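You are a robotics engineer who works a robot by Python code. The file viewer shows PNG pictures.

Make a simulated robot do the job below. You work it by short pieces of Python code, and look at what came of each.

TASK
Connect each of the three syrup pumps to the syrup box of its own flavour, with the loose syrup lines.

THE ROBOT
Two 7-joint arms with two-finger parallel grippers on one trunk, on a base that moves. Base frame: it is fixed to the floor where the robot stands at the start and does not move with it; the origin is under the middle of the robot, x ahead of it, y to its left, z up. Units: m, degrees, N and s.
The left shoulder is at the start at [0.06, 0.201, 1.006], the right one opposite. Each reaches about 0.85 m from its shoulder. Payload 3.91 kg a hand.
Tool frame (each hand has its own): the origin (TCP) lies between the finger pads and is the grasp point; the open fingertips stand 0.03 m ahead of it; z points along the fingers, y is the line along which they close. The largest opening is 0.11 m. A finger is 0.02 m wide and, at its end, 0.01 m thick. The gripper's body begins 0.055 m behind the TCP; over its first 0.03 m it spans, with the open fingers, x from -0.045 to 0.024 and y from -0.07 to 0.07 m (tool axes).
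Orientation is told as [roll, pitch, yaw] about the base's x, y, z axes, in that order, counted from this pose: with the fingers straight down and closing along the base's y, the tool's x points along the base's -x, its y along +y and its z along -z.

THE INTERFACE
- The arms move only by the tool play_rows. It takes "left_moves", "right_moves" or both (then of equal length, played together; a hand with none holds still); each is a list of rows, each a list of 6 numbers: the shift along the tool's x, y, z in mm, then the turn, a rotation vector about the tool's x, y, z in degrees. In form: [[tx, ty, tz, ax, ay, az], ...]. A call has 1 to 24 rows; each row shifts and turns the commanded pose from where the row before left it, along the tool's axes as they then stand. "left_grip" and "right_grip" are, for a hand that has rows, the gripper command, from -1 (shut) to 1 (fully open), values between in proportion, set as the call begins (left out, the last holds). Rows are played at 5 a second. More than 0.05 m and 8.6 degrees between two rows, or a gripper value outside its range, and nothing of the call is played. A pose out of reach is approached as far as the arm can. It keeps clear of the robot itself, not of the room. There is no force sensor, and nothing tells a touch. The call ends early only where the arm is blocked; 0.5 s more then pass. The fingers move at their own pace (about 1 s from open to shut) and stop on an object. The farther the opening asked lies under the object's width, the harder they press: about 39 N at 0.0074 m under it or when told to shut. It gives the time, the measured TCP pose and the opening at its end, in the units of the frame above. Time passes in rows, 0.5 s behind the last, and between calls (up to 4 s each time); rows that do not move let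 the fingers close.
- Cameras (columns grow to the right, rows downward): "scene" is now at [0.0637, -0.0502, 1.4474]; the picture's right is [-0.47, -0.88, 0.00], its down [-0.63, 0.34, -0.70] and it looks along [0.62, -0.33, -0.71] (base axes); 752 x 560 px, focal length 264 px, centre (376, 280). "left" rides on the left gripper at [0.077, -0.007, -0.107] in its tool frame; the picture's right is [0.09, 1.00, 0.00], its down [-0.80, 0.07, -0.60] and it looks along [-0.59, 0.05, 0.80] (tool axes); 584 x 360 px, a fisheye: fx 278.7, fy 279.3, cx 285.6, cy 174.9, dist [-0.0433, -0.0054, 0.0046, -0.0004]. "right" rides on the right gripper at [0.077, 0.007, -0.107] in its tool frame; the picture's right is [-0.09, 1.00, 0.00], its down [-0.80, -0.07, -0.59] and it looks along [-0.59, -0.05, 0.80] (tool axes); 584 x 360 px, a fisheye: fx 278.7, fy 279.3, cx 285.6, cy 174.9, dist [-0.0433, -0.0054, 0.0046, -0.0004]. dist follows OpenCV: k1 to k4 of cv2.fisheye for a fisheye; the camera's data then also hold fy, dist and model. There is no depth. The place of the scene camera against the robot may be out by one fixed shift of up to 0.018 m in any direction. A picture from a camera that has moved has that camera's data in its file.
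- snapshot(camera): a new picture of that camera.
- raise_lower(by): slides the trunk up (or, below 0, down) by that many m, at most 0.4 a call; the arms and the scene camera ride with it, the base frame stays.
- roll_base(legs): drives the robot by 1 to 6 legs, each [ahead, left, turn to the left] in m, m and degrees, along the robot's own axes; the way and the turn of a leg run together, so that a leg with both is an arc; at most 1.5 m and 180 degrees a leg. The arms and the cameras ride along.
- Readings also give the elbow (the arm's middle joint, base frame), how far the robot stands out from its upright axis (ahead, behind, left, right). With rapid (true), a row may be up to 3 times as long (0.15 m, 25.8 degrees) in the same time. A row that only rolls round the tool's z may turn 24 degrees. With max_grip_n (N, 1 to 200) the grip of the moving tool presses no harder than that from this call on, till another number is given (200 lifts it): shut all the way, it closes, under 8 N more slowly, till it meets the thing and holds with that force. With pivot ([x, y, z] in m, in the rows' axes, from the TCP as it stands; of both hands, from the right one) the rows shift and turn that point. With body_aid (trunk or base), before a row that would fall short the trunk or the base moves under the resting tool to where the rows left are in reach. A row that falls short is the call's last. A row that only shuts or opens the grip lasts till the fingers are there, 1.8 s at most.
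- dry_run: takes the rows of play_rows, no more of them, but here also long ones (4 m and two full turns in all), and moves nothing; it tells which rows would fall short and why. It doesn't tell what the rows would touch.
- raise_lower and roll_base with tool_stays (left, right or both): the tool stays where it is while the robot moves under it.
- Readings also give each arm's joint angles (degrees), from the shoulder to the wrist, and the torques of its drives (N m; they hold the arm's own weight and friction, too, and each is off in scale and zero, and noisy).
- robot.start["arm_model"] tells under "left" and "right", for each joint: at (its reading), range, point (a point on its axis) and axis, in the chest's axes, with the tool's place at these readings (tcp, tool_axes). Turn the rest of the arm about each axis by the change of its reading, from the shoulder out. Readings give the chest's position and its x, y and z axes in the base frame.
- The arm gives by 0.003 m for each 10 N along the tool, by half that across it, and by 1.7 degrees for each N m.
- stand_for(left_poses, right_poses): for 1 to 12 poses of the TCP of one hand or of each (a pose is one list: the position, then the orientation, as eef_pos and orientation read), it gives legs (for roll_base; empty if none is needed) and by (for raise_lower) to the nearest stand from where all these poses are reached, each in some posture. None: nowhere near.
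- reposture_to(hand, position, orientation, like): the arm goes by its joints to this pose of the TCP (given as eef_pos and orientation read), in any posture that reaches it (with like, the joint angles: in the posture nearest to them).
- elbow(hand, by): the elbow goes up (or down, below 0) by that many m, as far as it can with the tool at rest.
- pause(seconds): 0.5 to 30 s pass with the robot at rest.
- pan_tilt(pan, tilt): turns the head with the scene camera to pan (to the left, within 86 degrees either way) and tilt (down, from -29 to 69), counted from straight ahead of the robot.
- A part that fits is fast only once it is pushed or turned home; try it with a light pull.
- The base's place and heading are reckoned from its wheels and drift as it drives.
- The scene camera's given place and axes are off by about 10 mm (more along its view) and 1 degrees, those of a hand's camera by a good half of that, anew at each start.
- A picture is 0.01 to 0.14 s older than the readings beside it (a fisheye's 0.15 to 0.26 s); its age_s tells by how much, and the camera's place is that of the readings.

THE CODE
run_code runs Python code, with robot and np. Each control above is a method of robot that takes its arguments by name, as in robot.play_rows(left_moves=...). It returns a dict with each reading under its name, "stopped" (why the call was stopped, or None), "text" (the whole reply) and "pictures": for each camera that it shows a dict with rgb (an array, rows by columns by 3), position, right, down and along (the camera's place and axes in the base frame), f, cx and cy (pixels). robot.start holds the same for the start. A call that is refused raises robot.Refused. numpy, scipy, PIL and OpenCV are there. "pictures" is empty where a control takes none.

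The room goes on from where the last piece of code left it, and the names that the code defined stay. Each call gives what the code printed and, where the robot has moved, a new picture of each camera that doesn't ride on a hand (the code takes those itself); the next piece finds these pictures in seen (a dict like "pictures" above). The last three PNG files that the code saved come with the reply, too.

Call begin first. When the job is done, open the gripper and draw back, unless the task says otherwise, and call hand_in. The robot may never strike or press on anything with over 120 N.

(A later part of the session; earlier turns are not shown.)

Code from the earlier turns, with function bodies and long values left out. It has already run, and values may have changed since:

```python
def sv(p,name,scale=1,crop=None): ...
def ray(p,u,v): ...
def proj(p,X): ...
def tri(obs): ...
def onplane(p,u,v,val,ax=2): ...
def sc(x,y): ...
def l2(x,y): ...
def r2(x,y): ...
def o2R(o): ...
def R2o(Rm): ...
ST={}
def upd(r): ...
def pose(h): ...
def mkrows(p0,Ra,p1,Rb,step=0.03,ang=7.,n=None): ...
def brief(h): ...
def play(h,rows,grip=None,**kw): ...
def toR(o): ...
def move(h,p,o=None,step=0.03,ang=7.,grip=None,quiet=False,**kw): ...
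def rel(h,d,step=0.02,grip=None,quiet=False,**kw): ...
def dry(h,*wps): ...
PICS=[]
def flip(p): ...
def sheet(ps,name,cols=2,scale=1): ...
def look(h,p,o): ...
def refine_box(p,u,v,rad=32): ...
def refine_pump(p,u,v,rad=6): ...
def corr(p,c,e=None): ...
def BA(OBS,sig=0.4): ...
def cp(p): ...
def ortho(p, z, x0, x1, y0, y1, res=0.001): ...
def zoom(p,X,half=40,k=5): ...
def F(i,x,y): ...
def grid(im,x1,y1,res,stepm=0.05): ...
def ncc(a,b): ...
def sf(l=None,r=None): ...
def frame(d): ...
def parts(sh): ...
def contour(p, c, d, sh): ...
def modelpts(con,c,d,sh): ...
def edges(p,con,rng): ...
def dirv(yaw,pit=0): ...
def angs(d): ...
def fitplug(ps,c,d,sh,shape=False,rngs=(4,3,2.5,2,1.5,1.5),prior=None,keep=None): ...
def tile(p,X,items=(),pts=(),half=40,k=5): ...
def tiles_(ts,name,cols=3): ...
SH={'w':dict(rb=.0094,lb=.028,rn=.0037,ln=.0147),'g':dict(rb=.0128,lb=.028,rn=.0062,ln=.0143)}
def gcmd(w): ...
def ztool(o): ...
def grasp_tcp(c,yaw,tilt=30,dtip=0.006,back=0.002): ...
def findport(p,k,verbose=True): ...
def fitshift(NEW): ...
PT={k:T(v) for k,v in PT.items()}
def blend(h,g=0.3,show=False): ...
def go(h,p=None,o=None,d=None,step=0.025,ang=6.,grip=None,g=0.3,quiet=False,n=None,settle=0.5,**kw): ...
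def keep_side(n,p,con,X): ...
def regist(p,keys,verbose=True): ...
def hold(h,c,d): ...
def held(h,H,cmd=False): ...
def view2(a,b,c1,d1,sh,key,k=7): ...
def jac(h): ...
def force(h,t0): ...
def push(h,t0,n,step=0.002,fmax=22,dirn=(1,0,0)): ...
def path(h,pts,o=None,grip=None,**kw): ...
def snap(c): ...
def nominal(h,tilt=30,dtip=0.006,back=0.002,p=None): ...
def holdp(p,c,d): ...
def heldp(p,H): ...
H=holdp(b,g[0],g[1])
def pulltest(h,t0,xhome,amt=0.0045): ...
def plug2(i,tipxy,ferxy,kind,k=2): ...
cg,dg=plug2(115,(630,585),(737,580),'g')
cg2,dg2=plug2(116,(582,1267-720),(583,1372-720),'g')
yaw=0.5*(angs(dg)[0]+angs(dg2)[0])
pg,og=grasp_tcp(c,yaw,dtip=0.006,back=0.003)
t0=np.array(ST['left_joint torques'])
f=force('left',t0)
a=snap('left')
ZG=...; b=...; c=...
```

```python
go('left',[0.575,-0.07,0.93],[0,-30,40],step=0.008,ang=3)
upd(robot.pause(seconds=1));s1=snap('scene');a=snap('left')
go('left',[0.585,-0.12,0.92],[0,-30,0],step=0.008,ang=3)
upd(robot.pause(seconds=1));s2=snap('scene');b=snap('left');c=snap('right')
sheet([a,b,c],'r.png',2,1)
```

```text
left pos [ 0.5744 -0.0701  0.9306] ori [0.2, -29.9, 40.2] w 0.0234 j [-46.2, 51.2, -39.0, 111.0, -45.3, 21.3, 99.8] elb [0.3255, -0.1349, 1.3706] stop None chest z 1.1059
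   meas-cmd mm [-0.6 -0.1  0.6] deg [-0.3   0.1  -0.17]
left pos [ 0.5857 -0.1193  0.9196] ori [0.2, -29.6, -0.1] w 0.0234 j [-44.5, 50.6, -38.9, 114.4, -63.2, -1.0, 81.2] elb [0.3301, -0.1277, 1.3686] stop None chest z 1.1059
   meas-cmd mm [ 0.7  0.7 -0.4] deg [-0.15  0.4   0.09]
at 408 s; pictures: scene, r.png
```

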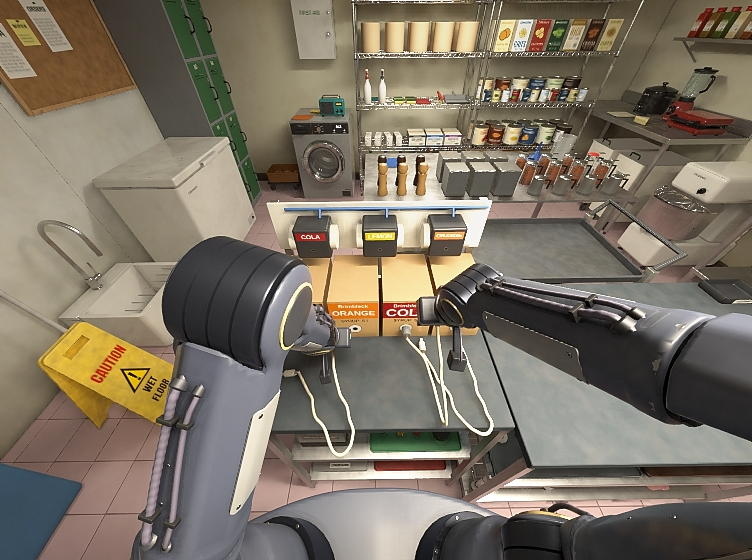

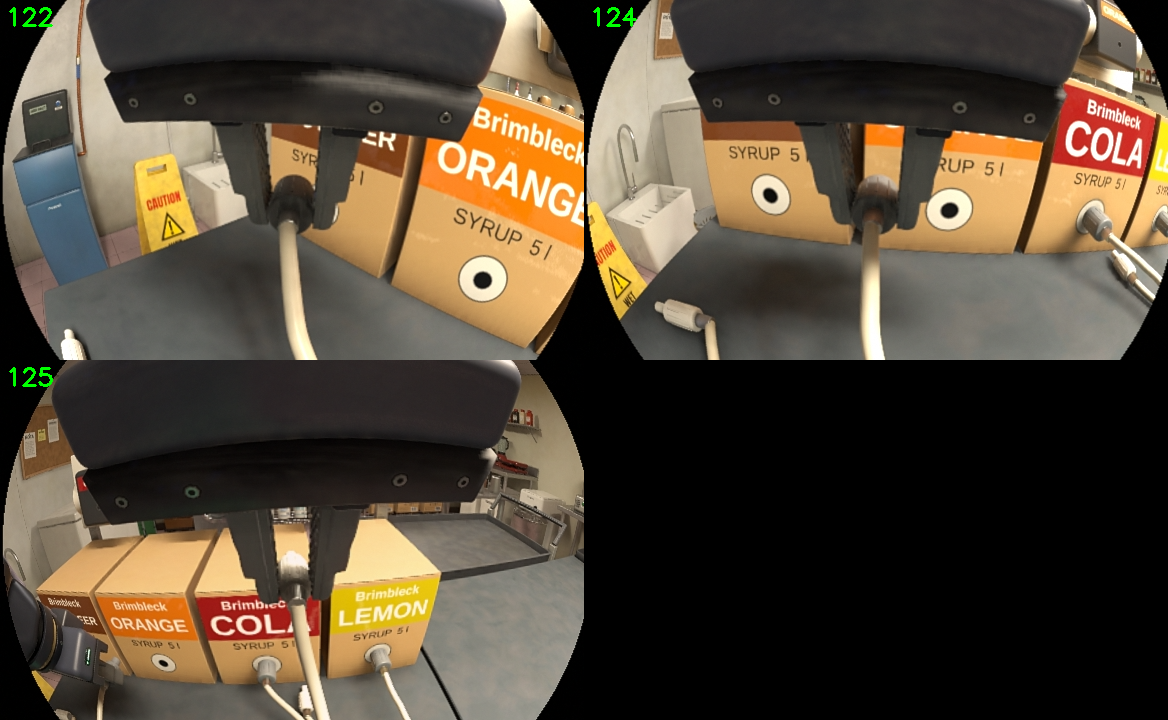

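```python
print('ZG',ZG)
qb=regist(b,['bO','bR'])
go('left',[0.585,-0.174,0.905],[0,-30,0],step=0.008);a=snap('left')
go('left',[0.614,-0.174,0.8865],[0,-30,0],step=0.006);b=snap('left')
for p in(a,b): findport(p,'bR')
c1,d1=nominal('left',back=0.004,p=b);print(c1)
tiles_([tile(cp(a),nominal('left',back=0.004,p=a)[0]+[0.02,0,0],pts=[PT['bO']],half=40,k=7),tile(cp(b),c1+d1*0.018,[(c1,d1,SH['g'])],[PT['bO']],half=40,k=7),tile(cp(97),heldp(PICS[97],H)[0]+[0.018,0,0],half=40,k=7),tile(cp(b),c1+d1*0.018,half=40,k=7)],'t.png',2)
```

```text
ZG 0.8530113483592369
reg 124 [ 1.1  0.4 -0.6] [-0.1   0.    0.05] res [ 0.1  0.2 -0.  -0.3]
left pos [ 0.5856 -0.175   0.9055] ori [0.2, -29.6, -0.2] w 0.0234 j [-49.4, 56.5, -36.2, 110.7, -57.9, 1.9, 84.3] elb [0.3283, -0.1652, 1.356] stop None chest z 1.1059
   meas-cmd mm [ 0.6 -1.   0.5] deg [-0.1   0.4   0.17]
left pos [ 0.6134 -0.1736  0.8882] ori [0.3, -30.0, -0.1] w 0.0234 j [-44.8, 60.2, -34.4, 105.0, -57.8, 2.0, 83.0] elb [0.3506, -0.1669, 1.3344] stop None chest z 1.1059
   meas-cmd mm [-0.6  0.4  1.7] deg [-0.25 -0.    0.09]
126 bR pred [445.9 183.1] res [-0.02  0.78]
127 bR pred [465.2 188.6] res [0.55 1.73]
[ 0.6295 -0.1738  0.8671]
at 412 s; pictures: scene, t.png
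```

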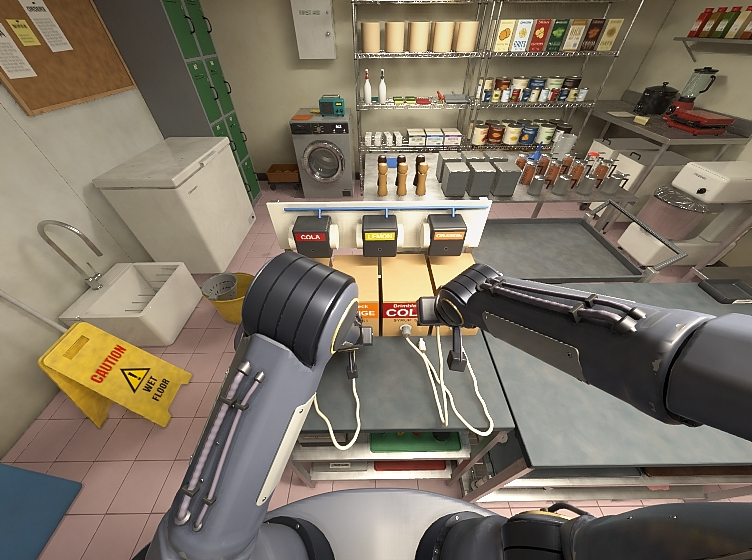

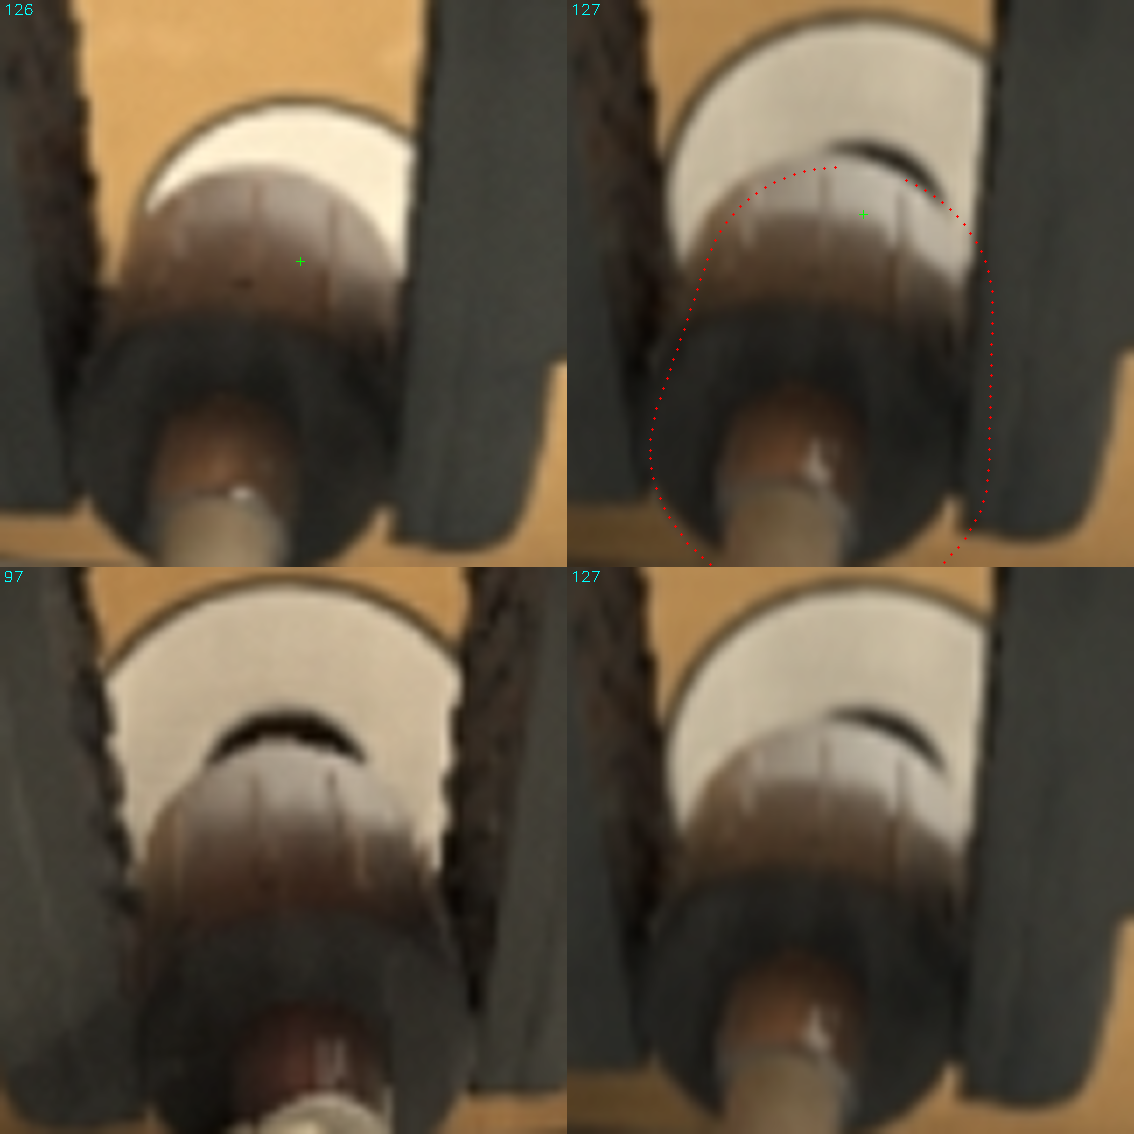

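```python
go('left',d=[0.001,-0.0018,-0.0019],g=None)
b=snap('left')
c1,d1=nominal('left',back=0.004,p=b);print(c1)
tiles_([tile(cp(b),c1+d1*0.018,[(c1,d1,SH['g'])],[PT['bO']],half=40,k=7),tile(cp(b),c1+d1*0.018,half=40,k=7)],'t.png',2)
```

```text
left pos [ 0.6146 -0.1769  0.8855] ori [0.3, -30.0, -0.1] w 0.0234 j [-44.8, 60.7, -34.2, 104.6, -57.6, 2.1, 83.1] elb [0.3554, -0.1672, 1.3313] stop None chest z 1.1059
[ 0.6312 -0.1768  0.8641]
at 413 s; pictures: scene, t.png
```

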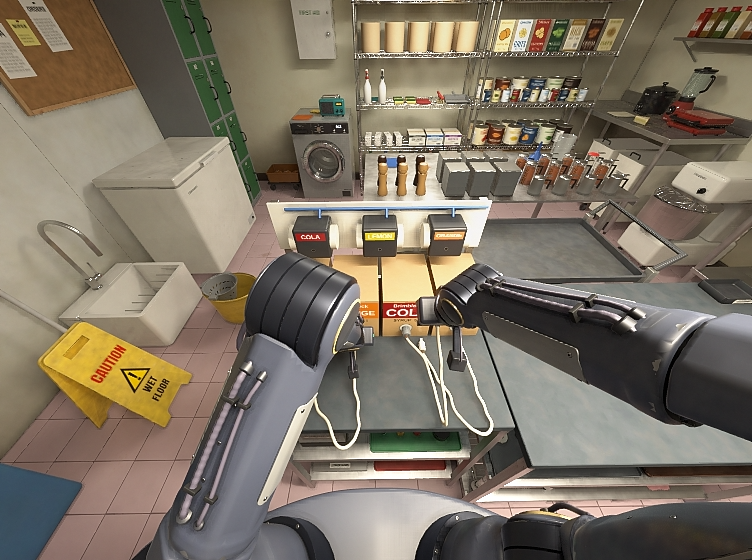

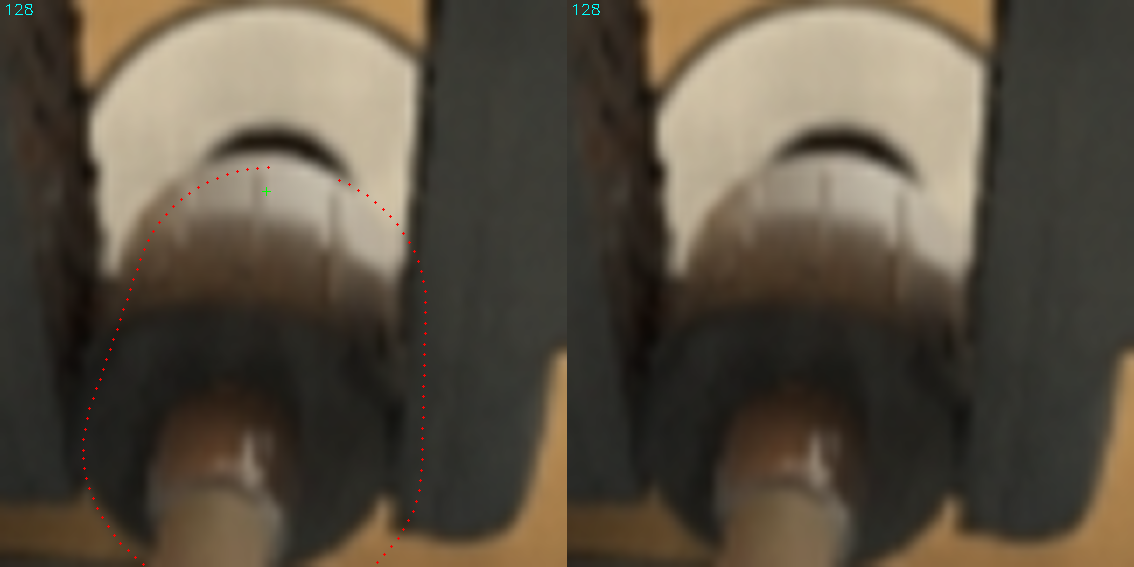

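```python
t0=np.array(ST['left_joint torques'])
push('left',t0,15,fmax=19)
b=snap('left')
tiles_([tile(cp(b),PT['bO'],half=40,k=7),tile(cp(99),PT['bC'],half=40,k=7)],'t.png',2)
```

```text
cmd [ 0.6168 -0.1757  0.8851] meas [ 0.6161 -0.1749  0.8844] F [ 0.3 -0.  -0.6] w 0.0234
cmd [ 0.6188 -0.1757  0.8851] meas [ 0.6168 -0.1756  0.8854] F [ 0.4 -0.2 -0.9] w 0.0234
cmd [ 0.6208 -0.1757  0.8851] meas [ 0.6203 -0.1766  0.8852] F [ 0.2 -0.3 -0.6] w 0.0233
cmd [ 0.6228 -0.1757  0.8851] meas [ 0.6213 -0.1756  0.8856] F [ 2.4  0.  -0.8] w 0.0233
cmd [ 0.6248 -0.1757  0.8851] meas [ 0.6245 -0.176   0.885 ] F [ 3.1  0.9 -1.4] w 0.0233
cmd [ 0.6268 -0.1757  0.8851] meas [ 0.6249 -0.1763  0.8854] F [ 5.3  0.8 -2.3] w 0.0233
cmd [ 0.6288 -0.1757  0.8851] meas [ 0.6276 -0.1765  0.8851] F [ 3.7  0.6 -2.2] w 0.0233
cmd [ 0.6308 -0.1757  0.8851] meas [ 0.6284 -0.1769  0.8845] F [ 7.3  0.4 -2.5] w 0.0233
cmd [ 0.6328 -0.1757  0.8851] meas [ 0.6295 -0.1757  0.8854] F [ 9.5  0.2 -2.8] w 0.0233
cmd [ 0.6348 -0.1757  0.8851] meas [ 0.6298 -0.1762  0.8844] F [12.6 -0.8 -3.8] w 0.0233
cmd [ 0.6368 -0.1757  0.8851] meas [ 0.6317 -0.1776  0.8856] F [15.3 -1.2 -3.7] w 0.0233
cmd [ 0.6388 -0.1757  0.8851] meas [ 0.6342 -0.1764  0.885 ] F [11.8  0.3 -3.2] w 0.0233
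cmd [ 0.6408 -0.1757  0.8851] meas [ 0.6354 -0.1766  0.8842] F [14.4 -1.3 -3. ] w 0.0233
cmd [ 0.6428 -0.1757  0.8851] meas [ 0.6355 -0.1765  0.8843] F [18.1 -0.8 -3. ] w 0.0233
cmd [ 0.6448 -0.1757  0.8851] meas [ 0.6355 -0.1764  0.8844] F [22.6 -0.1 -3.4] w 0.0233
at 429 s; pictures: scene, t.png
```

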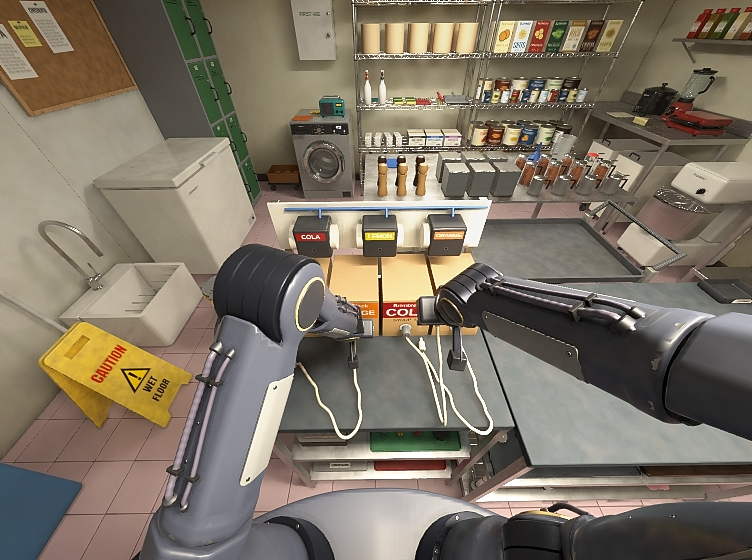

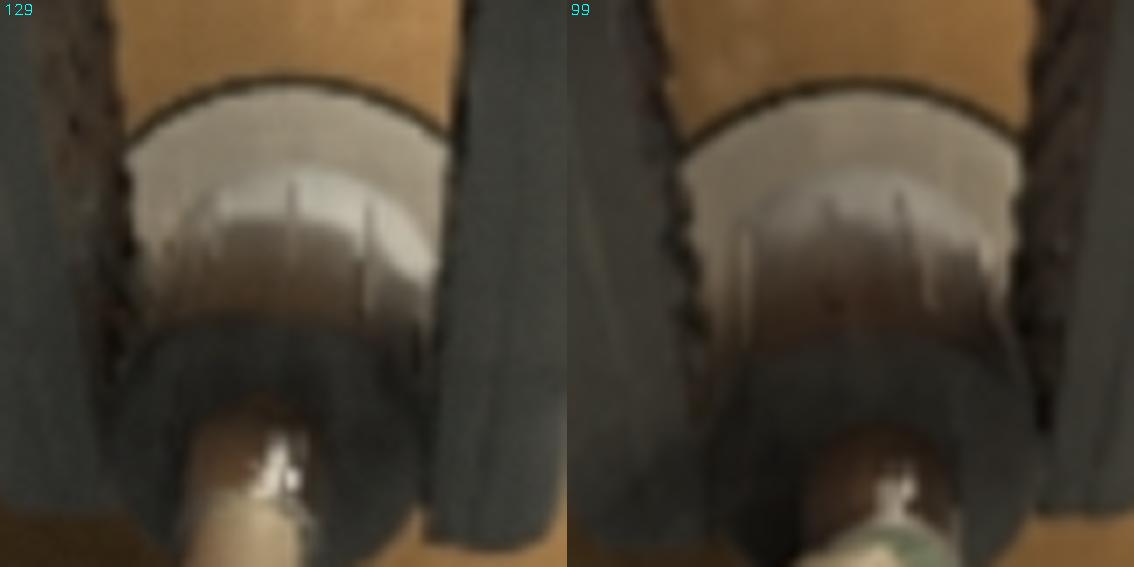

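```python
pulltest('left',t0,0.6355)
play('left',[[0]*6]*2,grip=gcmd(0.05))
go('left',d=[-0.03,0,0.05],step=0.012)
a=snap('left')
go('left',[0.53,-0.05,1.0],[0,-10,0],grip=1)
b=snap('left')
sheet([a,b],'r.png',1,2)
```

```text
neutral [ 0.6353 -0.1763  0.884 ] [ 1.7  0.2 -2. ]
pulled  [ 0.635  -0.1764  0.8837] [-6.8  0.5 -0.1]
back    [ 0.6351 -0.1765  0.8839] [ 4.1  0.3 -1.8]
left pos [ 0.607  -0.1764  0.9348] ori [0.0, -30.1, 0.1] w 0.0505 j [-40.4, 49.3, -24.7, 106.8, -60.4, 12.6, 79.4] elb [0.3402, -0.1074, 1.3695] stop None chest z 1.1048
   meas-cmd mm [ 0.5 -0.7 -0.3] deg [ 0.02 -0.1  -0.11]
left pos [ 0.5298 -0.049   1.0001] ori [-0.2, -10.0, -0.1] w 0.1096 j [-7.6, 23.9, 1.0, 112.2, -33.4, 41.4, 31.4] elb [0.2795, 0.0611, 1.4039] stop None chest z 1.106
   meas-cmd mm [-0.2  1.   0.1] deg [0.22 0.   0.1 ]
at 438 s; pictures: scene, r.png
```

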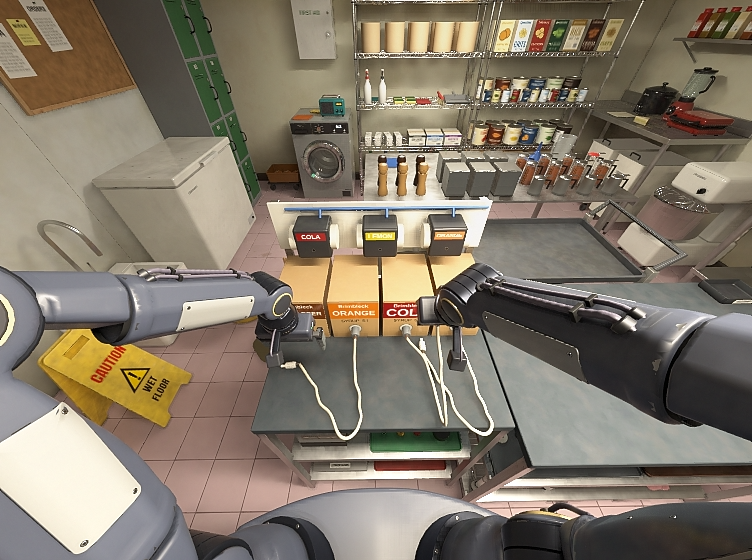

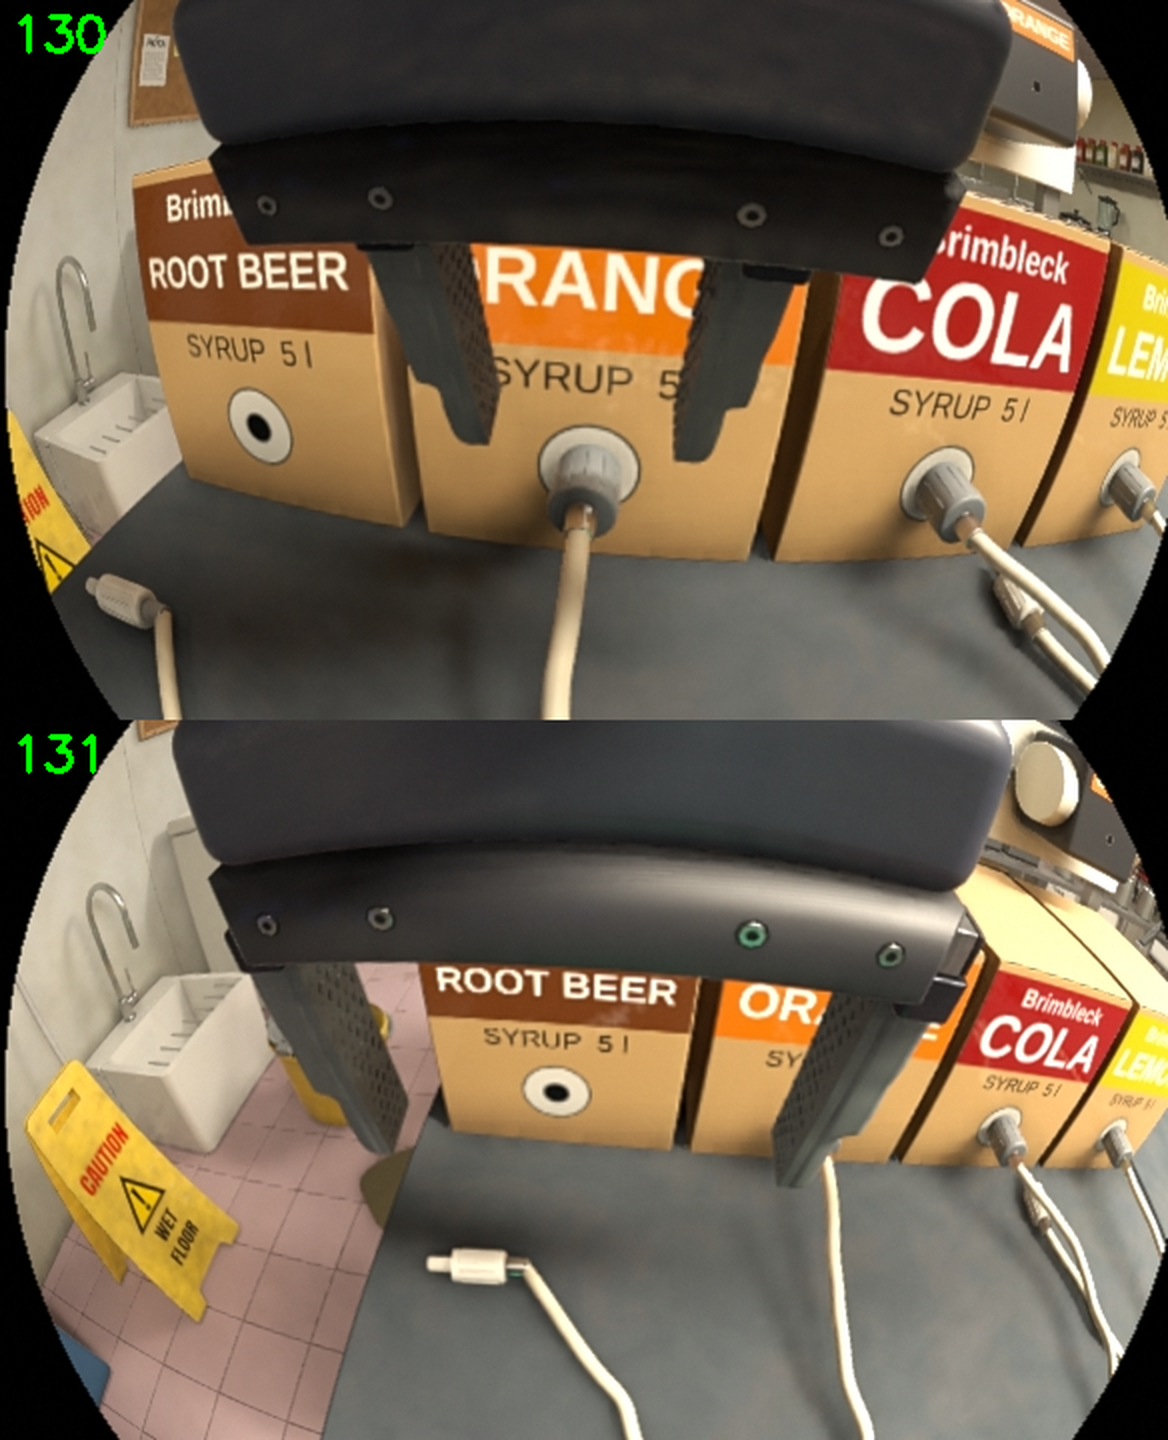

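```python
c1,d1=plug2(131,(427,1265-720),(529,1267-720),'w')
go('left',[0.56,0.0,0.93],[0,-20,88],grip=gcmd(0.05));a=snap('left')
tiles_([tile(cp(i),c1,[(c1,d1,SH['w'])],half=40) for i in(130,131,a['id'])],'t.png',3)
sheet([a],'r.png',1,2)
```

```text
len 0.0559 c [0.5644 0.0099 0.8302] yaw 97.5
left pos [0.5593 0.0001 0.9303] ori [0.0, -19.9, 88.2] w 0.0499 j [-25.4, 44.9, -26.3, 100.9, -31.2, 45.3, 117.2] elb [0.3572, -0.0413, 1.3646] stop None chest z 1.1043
   meas-cmd mm [-0.7  0.1  0.3] deg [-0.07  0.1  -0.19]
at 442 s; pictures: scene, t.png, r.png
```

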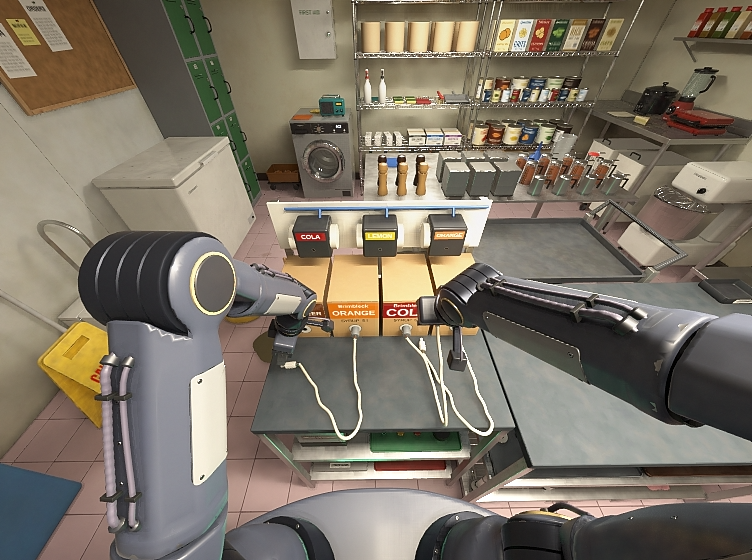

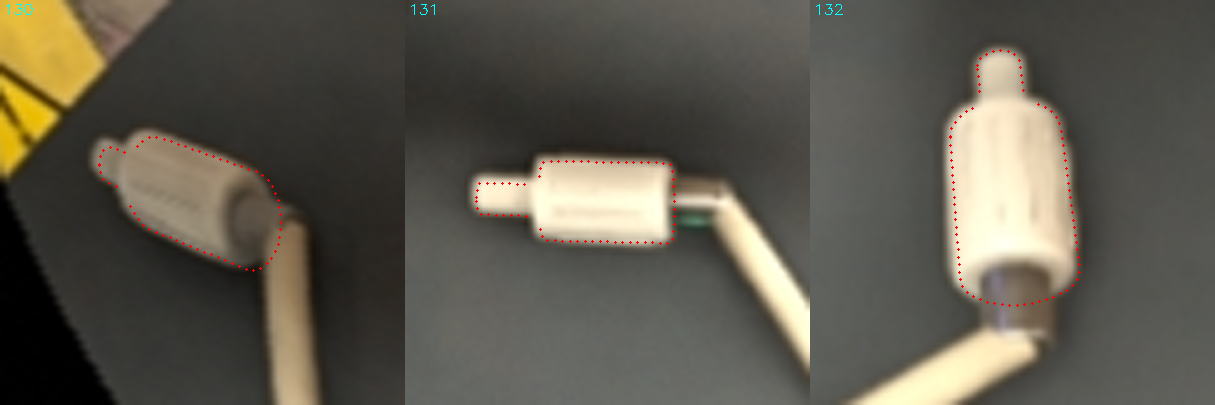

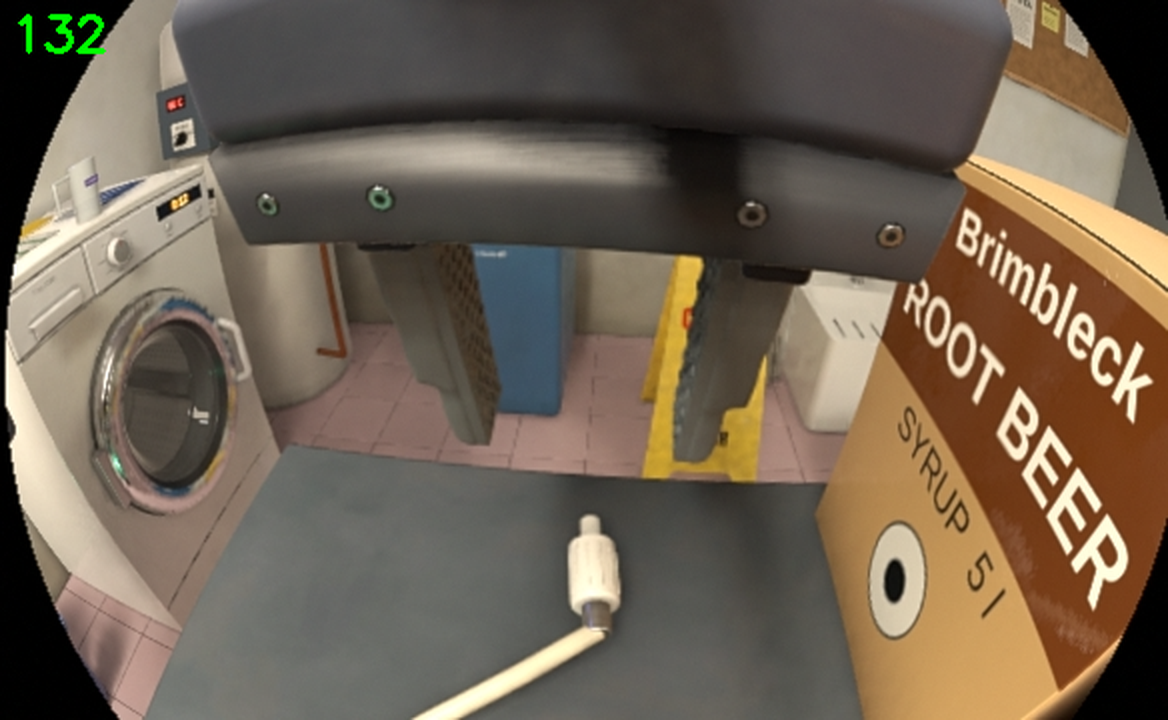

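```python
pg,og=grasp_tcp(c1+[0.0004,0.0005,0],96,dtip=0.0038,back=0.002)
go('left',pg+[0,0,0.02],og,grip=gcmd(0.036))
t0=np.array(ST['left_joint torques'])
go('left',pg,og,step=0.003);f=force('left',t0);print(f)
a=snap('left')
if abs(f[2])<5:
    play('left',[[0]*6]*3,grip=-1);brief('left')
    b=snap('left');ZGA=b['tcp'][2];print(ZGA)
    go('left',d=[0,0,0.04],step=0.006)
    c=snap('left')
    tiles_([tile(cp(p),nominal('left',dtip=0.0038,p=p)[0],[(*nominal('left',dtip=0.0038,p=p),SH['w'])],half=40) for p in(a,b,c)],'t.png',3)
else: sheet([a],'r.png',1,2)
```

```text
left pos [ 0.5659 -0.0047  0.8724] ori [0.2, -29.7, 96.0] w 0.036 j [-28.7, 60.4, -30.8, 94.4, -30.4, 46.6, 130.2] elb [0.4026, -0.1019, 1.3105] stop None chest z 1.1043
   meas-cmd mm [-0.4 -0.1 -0.5] deg [-0.2  0.3  0. ]
left pos [ 0.5655 -0.0035  0.8528] ori [0.2, -29.7, 96.0] w 0.036 j [-27.4, 63.1, -30.4, 93.6, -30.9, 44.6, 131.5] elb [0.4111, -0.1092, 1.297] stop None chest z 1.1054
   meas-cmd mm [-0.8  1.1 -0.1] deg [-0.2  0.3  0. ]
[-0.2197 -0.2883  0.9409]
left pos [ 0.5654 -0.0043  0.8515] ori [-0.3, -30.2, 96.2] w 0.0161 j [-28.0, 63.5, -30.8, 93.9, -31.1, 44.2, 132.4] elb [0.4118, -0.1087, 1.2955] stop None chest z 1.1054
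0.8515139791136701
left pos [ 0.5669 -0.0059  0.8909] ori [-0.3, -30.2, 96.2] w 0.0161 j [-30.0, 58.0, -31.3, 95.0, -30.7, 48.4, 129.8] elb [0.3862, -0.1024, 1.3241] stop None chest z 1.1054
   meas-cmd mm [ 0.8 -1.6 -2. ] deg [ 0.26 -0.29 -0.17]
at 449 s; pictures: scene, t.png
```

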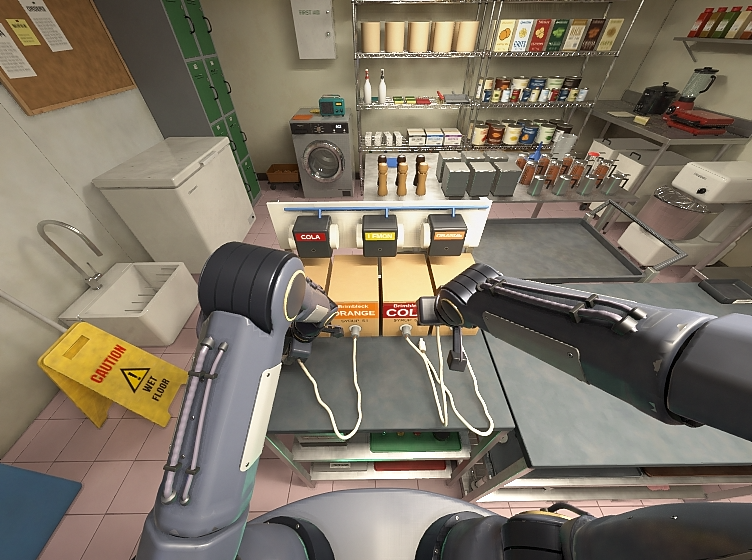

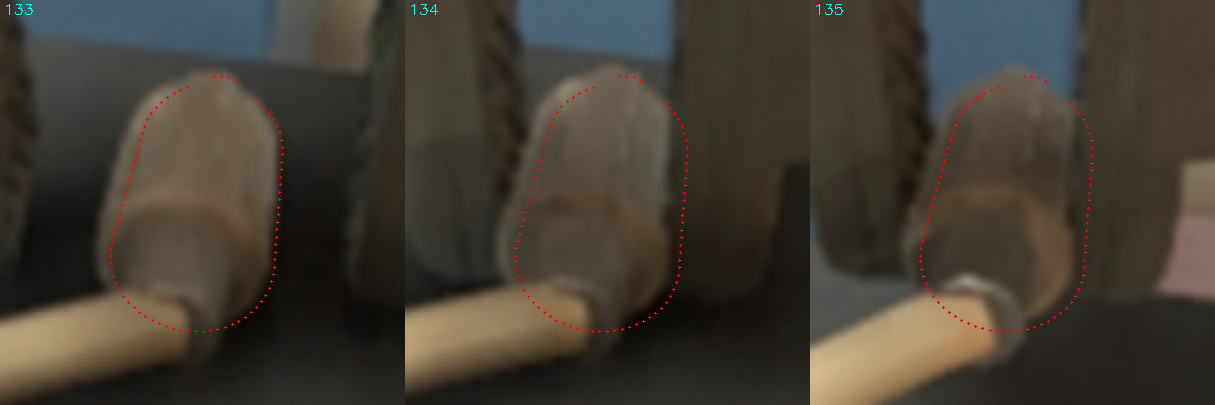

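```python
go('left',[0.53,0.06,1.02],[0,-30,30],step=0.01,ang=4)
go('left',[0.55,0.13,1.10],[0,-35,-50],step=0.01,ang=4)
sf(l=[[0.68,0.13,1.11,0,-40,-80]],r=[[0.765,-0.0625,1.10,0,-30,0],[0.765,-0.253,1.10,0,-30,0],[0.62,-0.38,0.853,0,-30,0]])
dry('right',([0.60,-0.1,1.13],[0,-30,0]),([0.765,-0.0625,1.10],[0,-30,0]))
a=snap('left');sheet([a],'r.png',1,2)
```

```text
left pos [0.5295 0.0597 1.0213] ori [-0.2, -30.3, 29.8] w 0.0161 j [-28.6, 16.2, -33.2, 122.9, -62.0, 25.7, 76.8] elb [0.228, 0.0402, 1.426] stop None chest z 1.1039
   meas-cmd mm [-0.5 -0.3  1.3] deg [ 0.3  -0.3   0.17]
left pos [0.5519 0.1299 1.0991] ori [-0.2, -34.8, -50.1] w 0.0161 j [28.5, 13.2, 0.7, 93.8, 19.4, 58.9, -90.0] elb [0.2118, 0.1194, 1.4032] stop None chest z 1.1039
   meas-cmd mm [ 1.9 -0.1 -0.9] deg [0.26 0.2  0.08]
legs: [[0.0, 0.225, 0.0]]
by: 0.0
right hand would fall short: row 8 (row 8: joint 4 at its end (1 is at the shoulder); short by 0.008 m and 0.0 degrees; no clear posture reaches the last pose from here; it does with the base 0.1 m ahead and 0.0 to the left; it does with the tool turned by [18.0, -21.0, 11.0] degrees about the base axes; with body_aid the robot looks for a place from which the rows are in reach)
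at 460 s; pictures: scene, r.png
```

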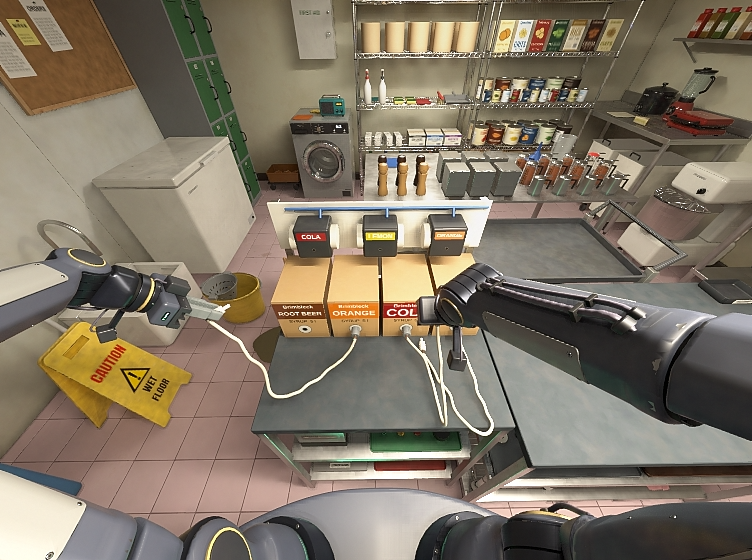

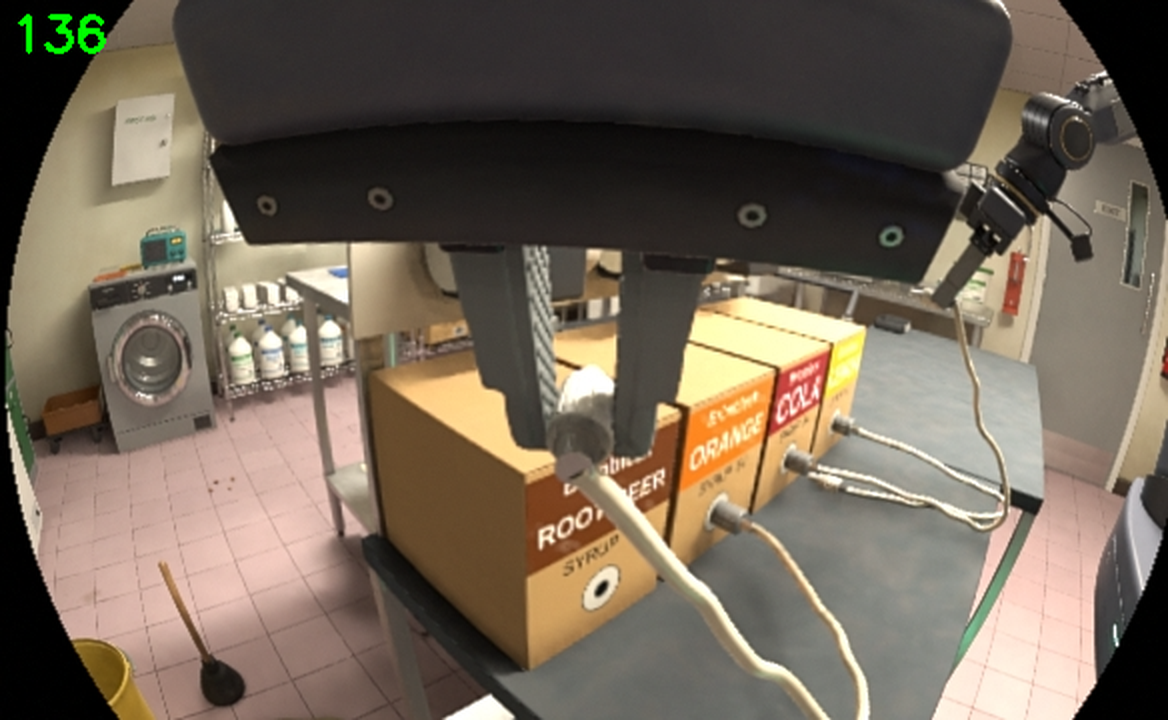

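```python
r=upd(robot.roll_base(legs=[[0,0.20,0]],tool_stays='both'));print(r['text'])
upd(robot.pause(seconds=0.5))
CMD={h:pose(h) for h in('left','right')}
dry('right',([0.60,-0.1,1.13],[0,-30,0]),([0.765,-0.0625,1.10],[0,-30,0]))
dry('left',([0.62,0.14,1.12],[0,-42,-85]),([0.68,0.13,1.10],[0,-42,-85]))
```

```text
time: 464.2
left_eef_pos: [0.5523, 0.1302, 1.0992]
left_orientation: [-0.2, -34.8, -50.3]
left_grip_width: 0.0161
left_joint angles: [5.7, 11.2, 8.8, 110.3, 8.2, 37.2, -57.1]
left_joint torques: [-2.77, -8.95, 2.14, -6.01, 0.18, -0.4, 0.11]
left_elbow: [0.2101, 0.2939, 1.4159]
right_eef_pos: [0.5203, -0.3695, 1.0995]
right_orientation: [-0.2, -30.0, -0.4]
right_grip_width: 0.0162
right_joint angles: [-59.6, -1.2, -73.4, 114.9, -20.8, 32.5, -4.9]
right_joint torques: [-2.17, 2.22, 2.2, -6.45, -0.09, -0.62, -0.01]
right_elbow: [0.141, -0.3512, 1.4198]
trunk travel left (down, up): [-0.549, 0.041]
robot x, y, heading: [0.084, -0.0286, -0.1]
stands out: [0.503, 0.287, 0.388, 0.397]
chest position: [0.0856, -0.0275, 1.1058]
chest axes: [[1.0, -0.0018, -0.0013], [0.0018, 1.0, 0.0003], [0.0013, -0.0003, 1.0]]
head pan, tilt: [0.0, 45.1]
every row is in reach
every row is in reach
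at 465 s; pictures: scene
```

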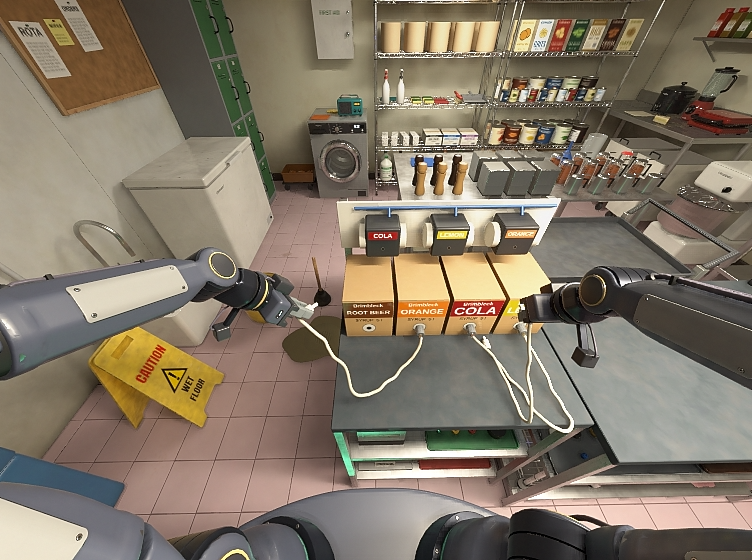

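```python
go('right',[0.55,-0.25,1.17],[0,-30,0],step=0.01)
go('right',[0.62,-0.08,1.16],[0,-30,0],step=0.01)
upd(robot.pause(seconds=1));a=snap('right')
go('right',[0.685,-0.0625,1.125],[0,-30,0],step=0.01)
go('left',[0.62,0.13,1.11],[0,-42,-90],step=0.015,quiet=True)
go('left',[0.675,0.10,1.10],[0,-42,-91],step=0.01)
upd(robot.pause(seconds=1));b=snap('right');c=snap('left')
sheet([b,c],'r.png',1,2)
```

```text
right pos [ 0.5493 -0.2484  1.1684] ori [0.0, -29.9, -0.1] w 0.0162 j [-66.6, 4.6, -57.6, 106.9, -26.3, 45.8, 19.1] elb [0.1534, -0.3231, 1.43] stop None chest z 1.1058
   meas-cmd mm [-0.7  1.6 -1.6] deg [0.05 0.1  0.09]
right pos [ 0.6181 -0.0787  1.1576] ori [0.0, -29.9, -0.1] w 0.0162 j [-62.3, 33.1, -46.3, 89.7, -8.0, 45.2, 24.7] elb [0.2308, -0.1719, 1.4281] stop None chest z 1.1046
   meas-cmd mm [-1.9  1.3 -2.4] deg [0.05 0.1  0.09]
right pos [ 0.6848 -0.0616  1.1246] ori [0.0, -29.9, -0.1] w 0.0159 j [-51.4, 44.5, -41.3, 77.6, -1.5, 44.0, 20.3] elb [0.2921, -0.1385, 1.3954] stop None chest z 1.1058
   meas-cmd mm [-0.2  0.9 -0.4] deg [0.05 0.1  0.09]
left pos [0.6732 0.1001 1.0997] ori [-0.1, -42.3, -91.0] w 0.0161 j [9.9, 43.7, 17.1, 63.5, 10.8, 74.0, -91.3] elb [0.375, 0.2963, 1.3243] stop None chest z 1.1059
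   meas-cmd mm [-1.8  0.1 -0.3] deg [ 0.1 -0.3  0. ]
at 484 s; pictures: scene, r.png
```

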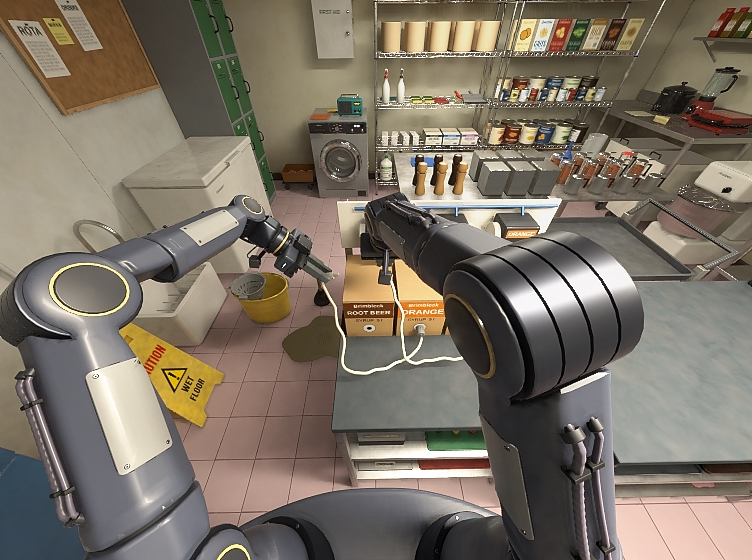

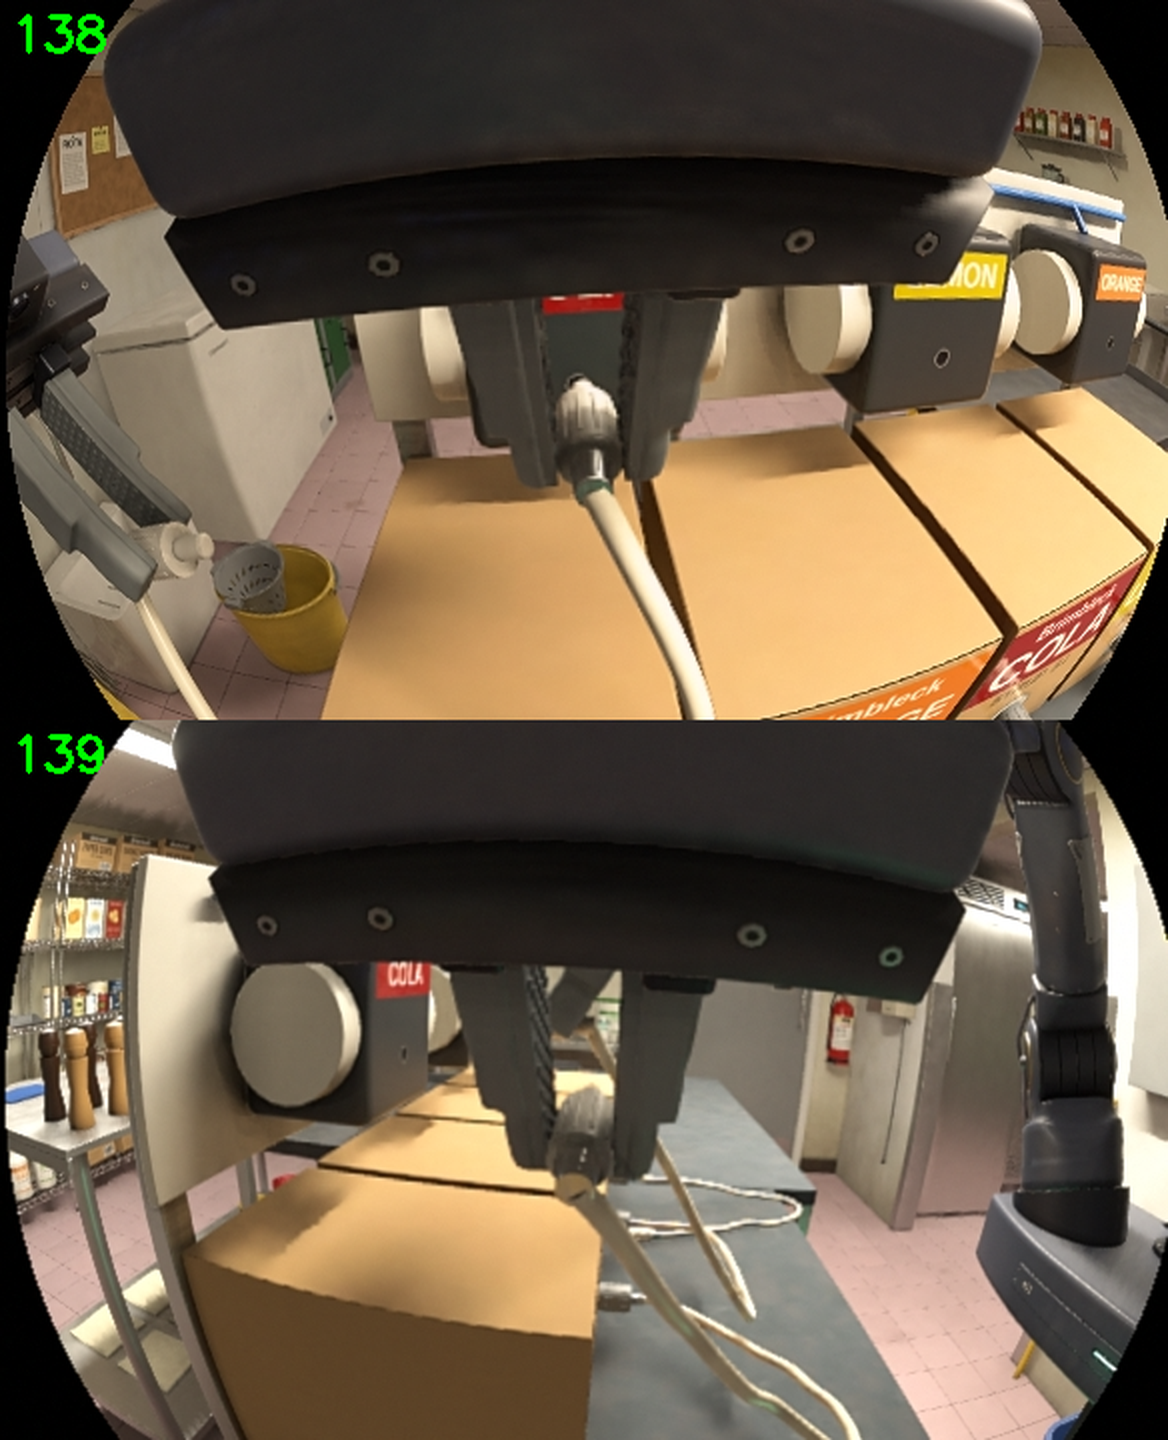

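```python
NEW=[]
for i,ks in {137:['pL','pO'],138:['pL','pO'],139:['pC']}.items():
    for k in ks:
        r=findport(i,k)
        if r: NEW.append((i,k,*r))
tiles_([tile(cp(i),PT[k],pts=[PT[k]],half=15,k=8) for i,k,u,v in NEW]+[tile(cp(138),PT['pC'],pts=[PT['pC']],half=15,k=8)],'t2.png',3)
go('left',[0.675,0.10,1.10],[0,-42,-100],step=0.01,quiet=True)
go('right',[0.724,-0.0625,1.102],[0,-30,0],step=0.006)
a=snap('left');b=snap('right')
c1,d1=nominal('right',dtip=0.0038,back=0.0045,p=b);print(c1)
view2(a,b,c1,d1,SH['w'],'pC')
```

```text
137 pL pred [156.2 175.7] res [ 1.12 -1.01]
137 pO pred [ 64.4 183.5] res [ 1.18 -0.64]
138 pL pred [111.1 181.7] res [ 1.12 -0.85]
138 pO pred [ 26.8 188.6] res [ 1.63 -1.09]
139 pC pred [379.9 192.8] res [1.35 0.05]
right pos [ 0.7232 -0.061   1.1017] ori [0.0, -29.8, -0.1] w 0.0162 j [-45.0, 50.4, -38.4, 69.8, 0.4, 44.3, 18.4] elb [0.3248, -0.1313, 1.3763] stop None chest z 1.1059
   meas-cmd mm [-0.8  1.5 -0.3] deg [0.05 0.2  0.09]
[ 0.7412 -0.0617  1.0788]
at 488 s; pictures: scene, t2.png, t.png
```

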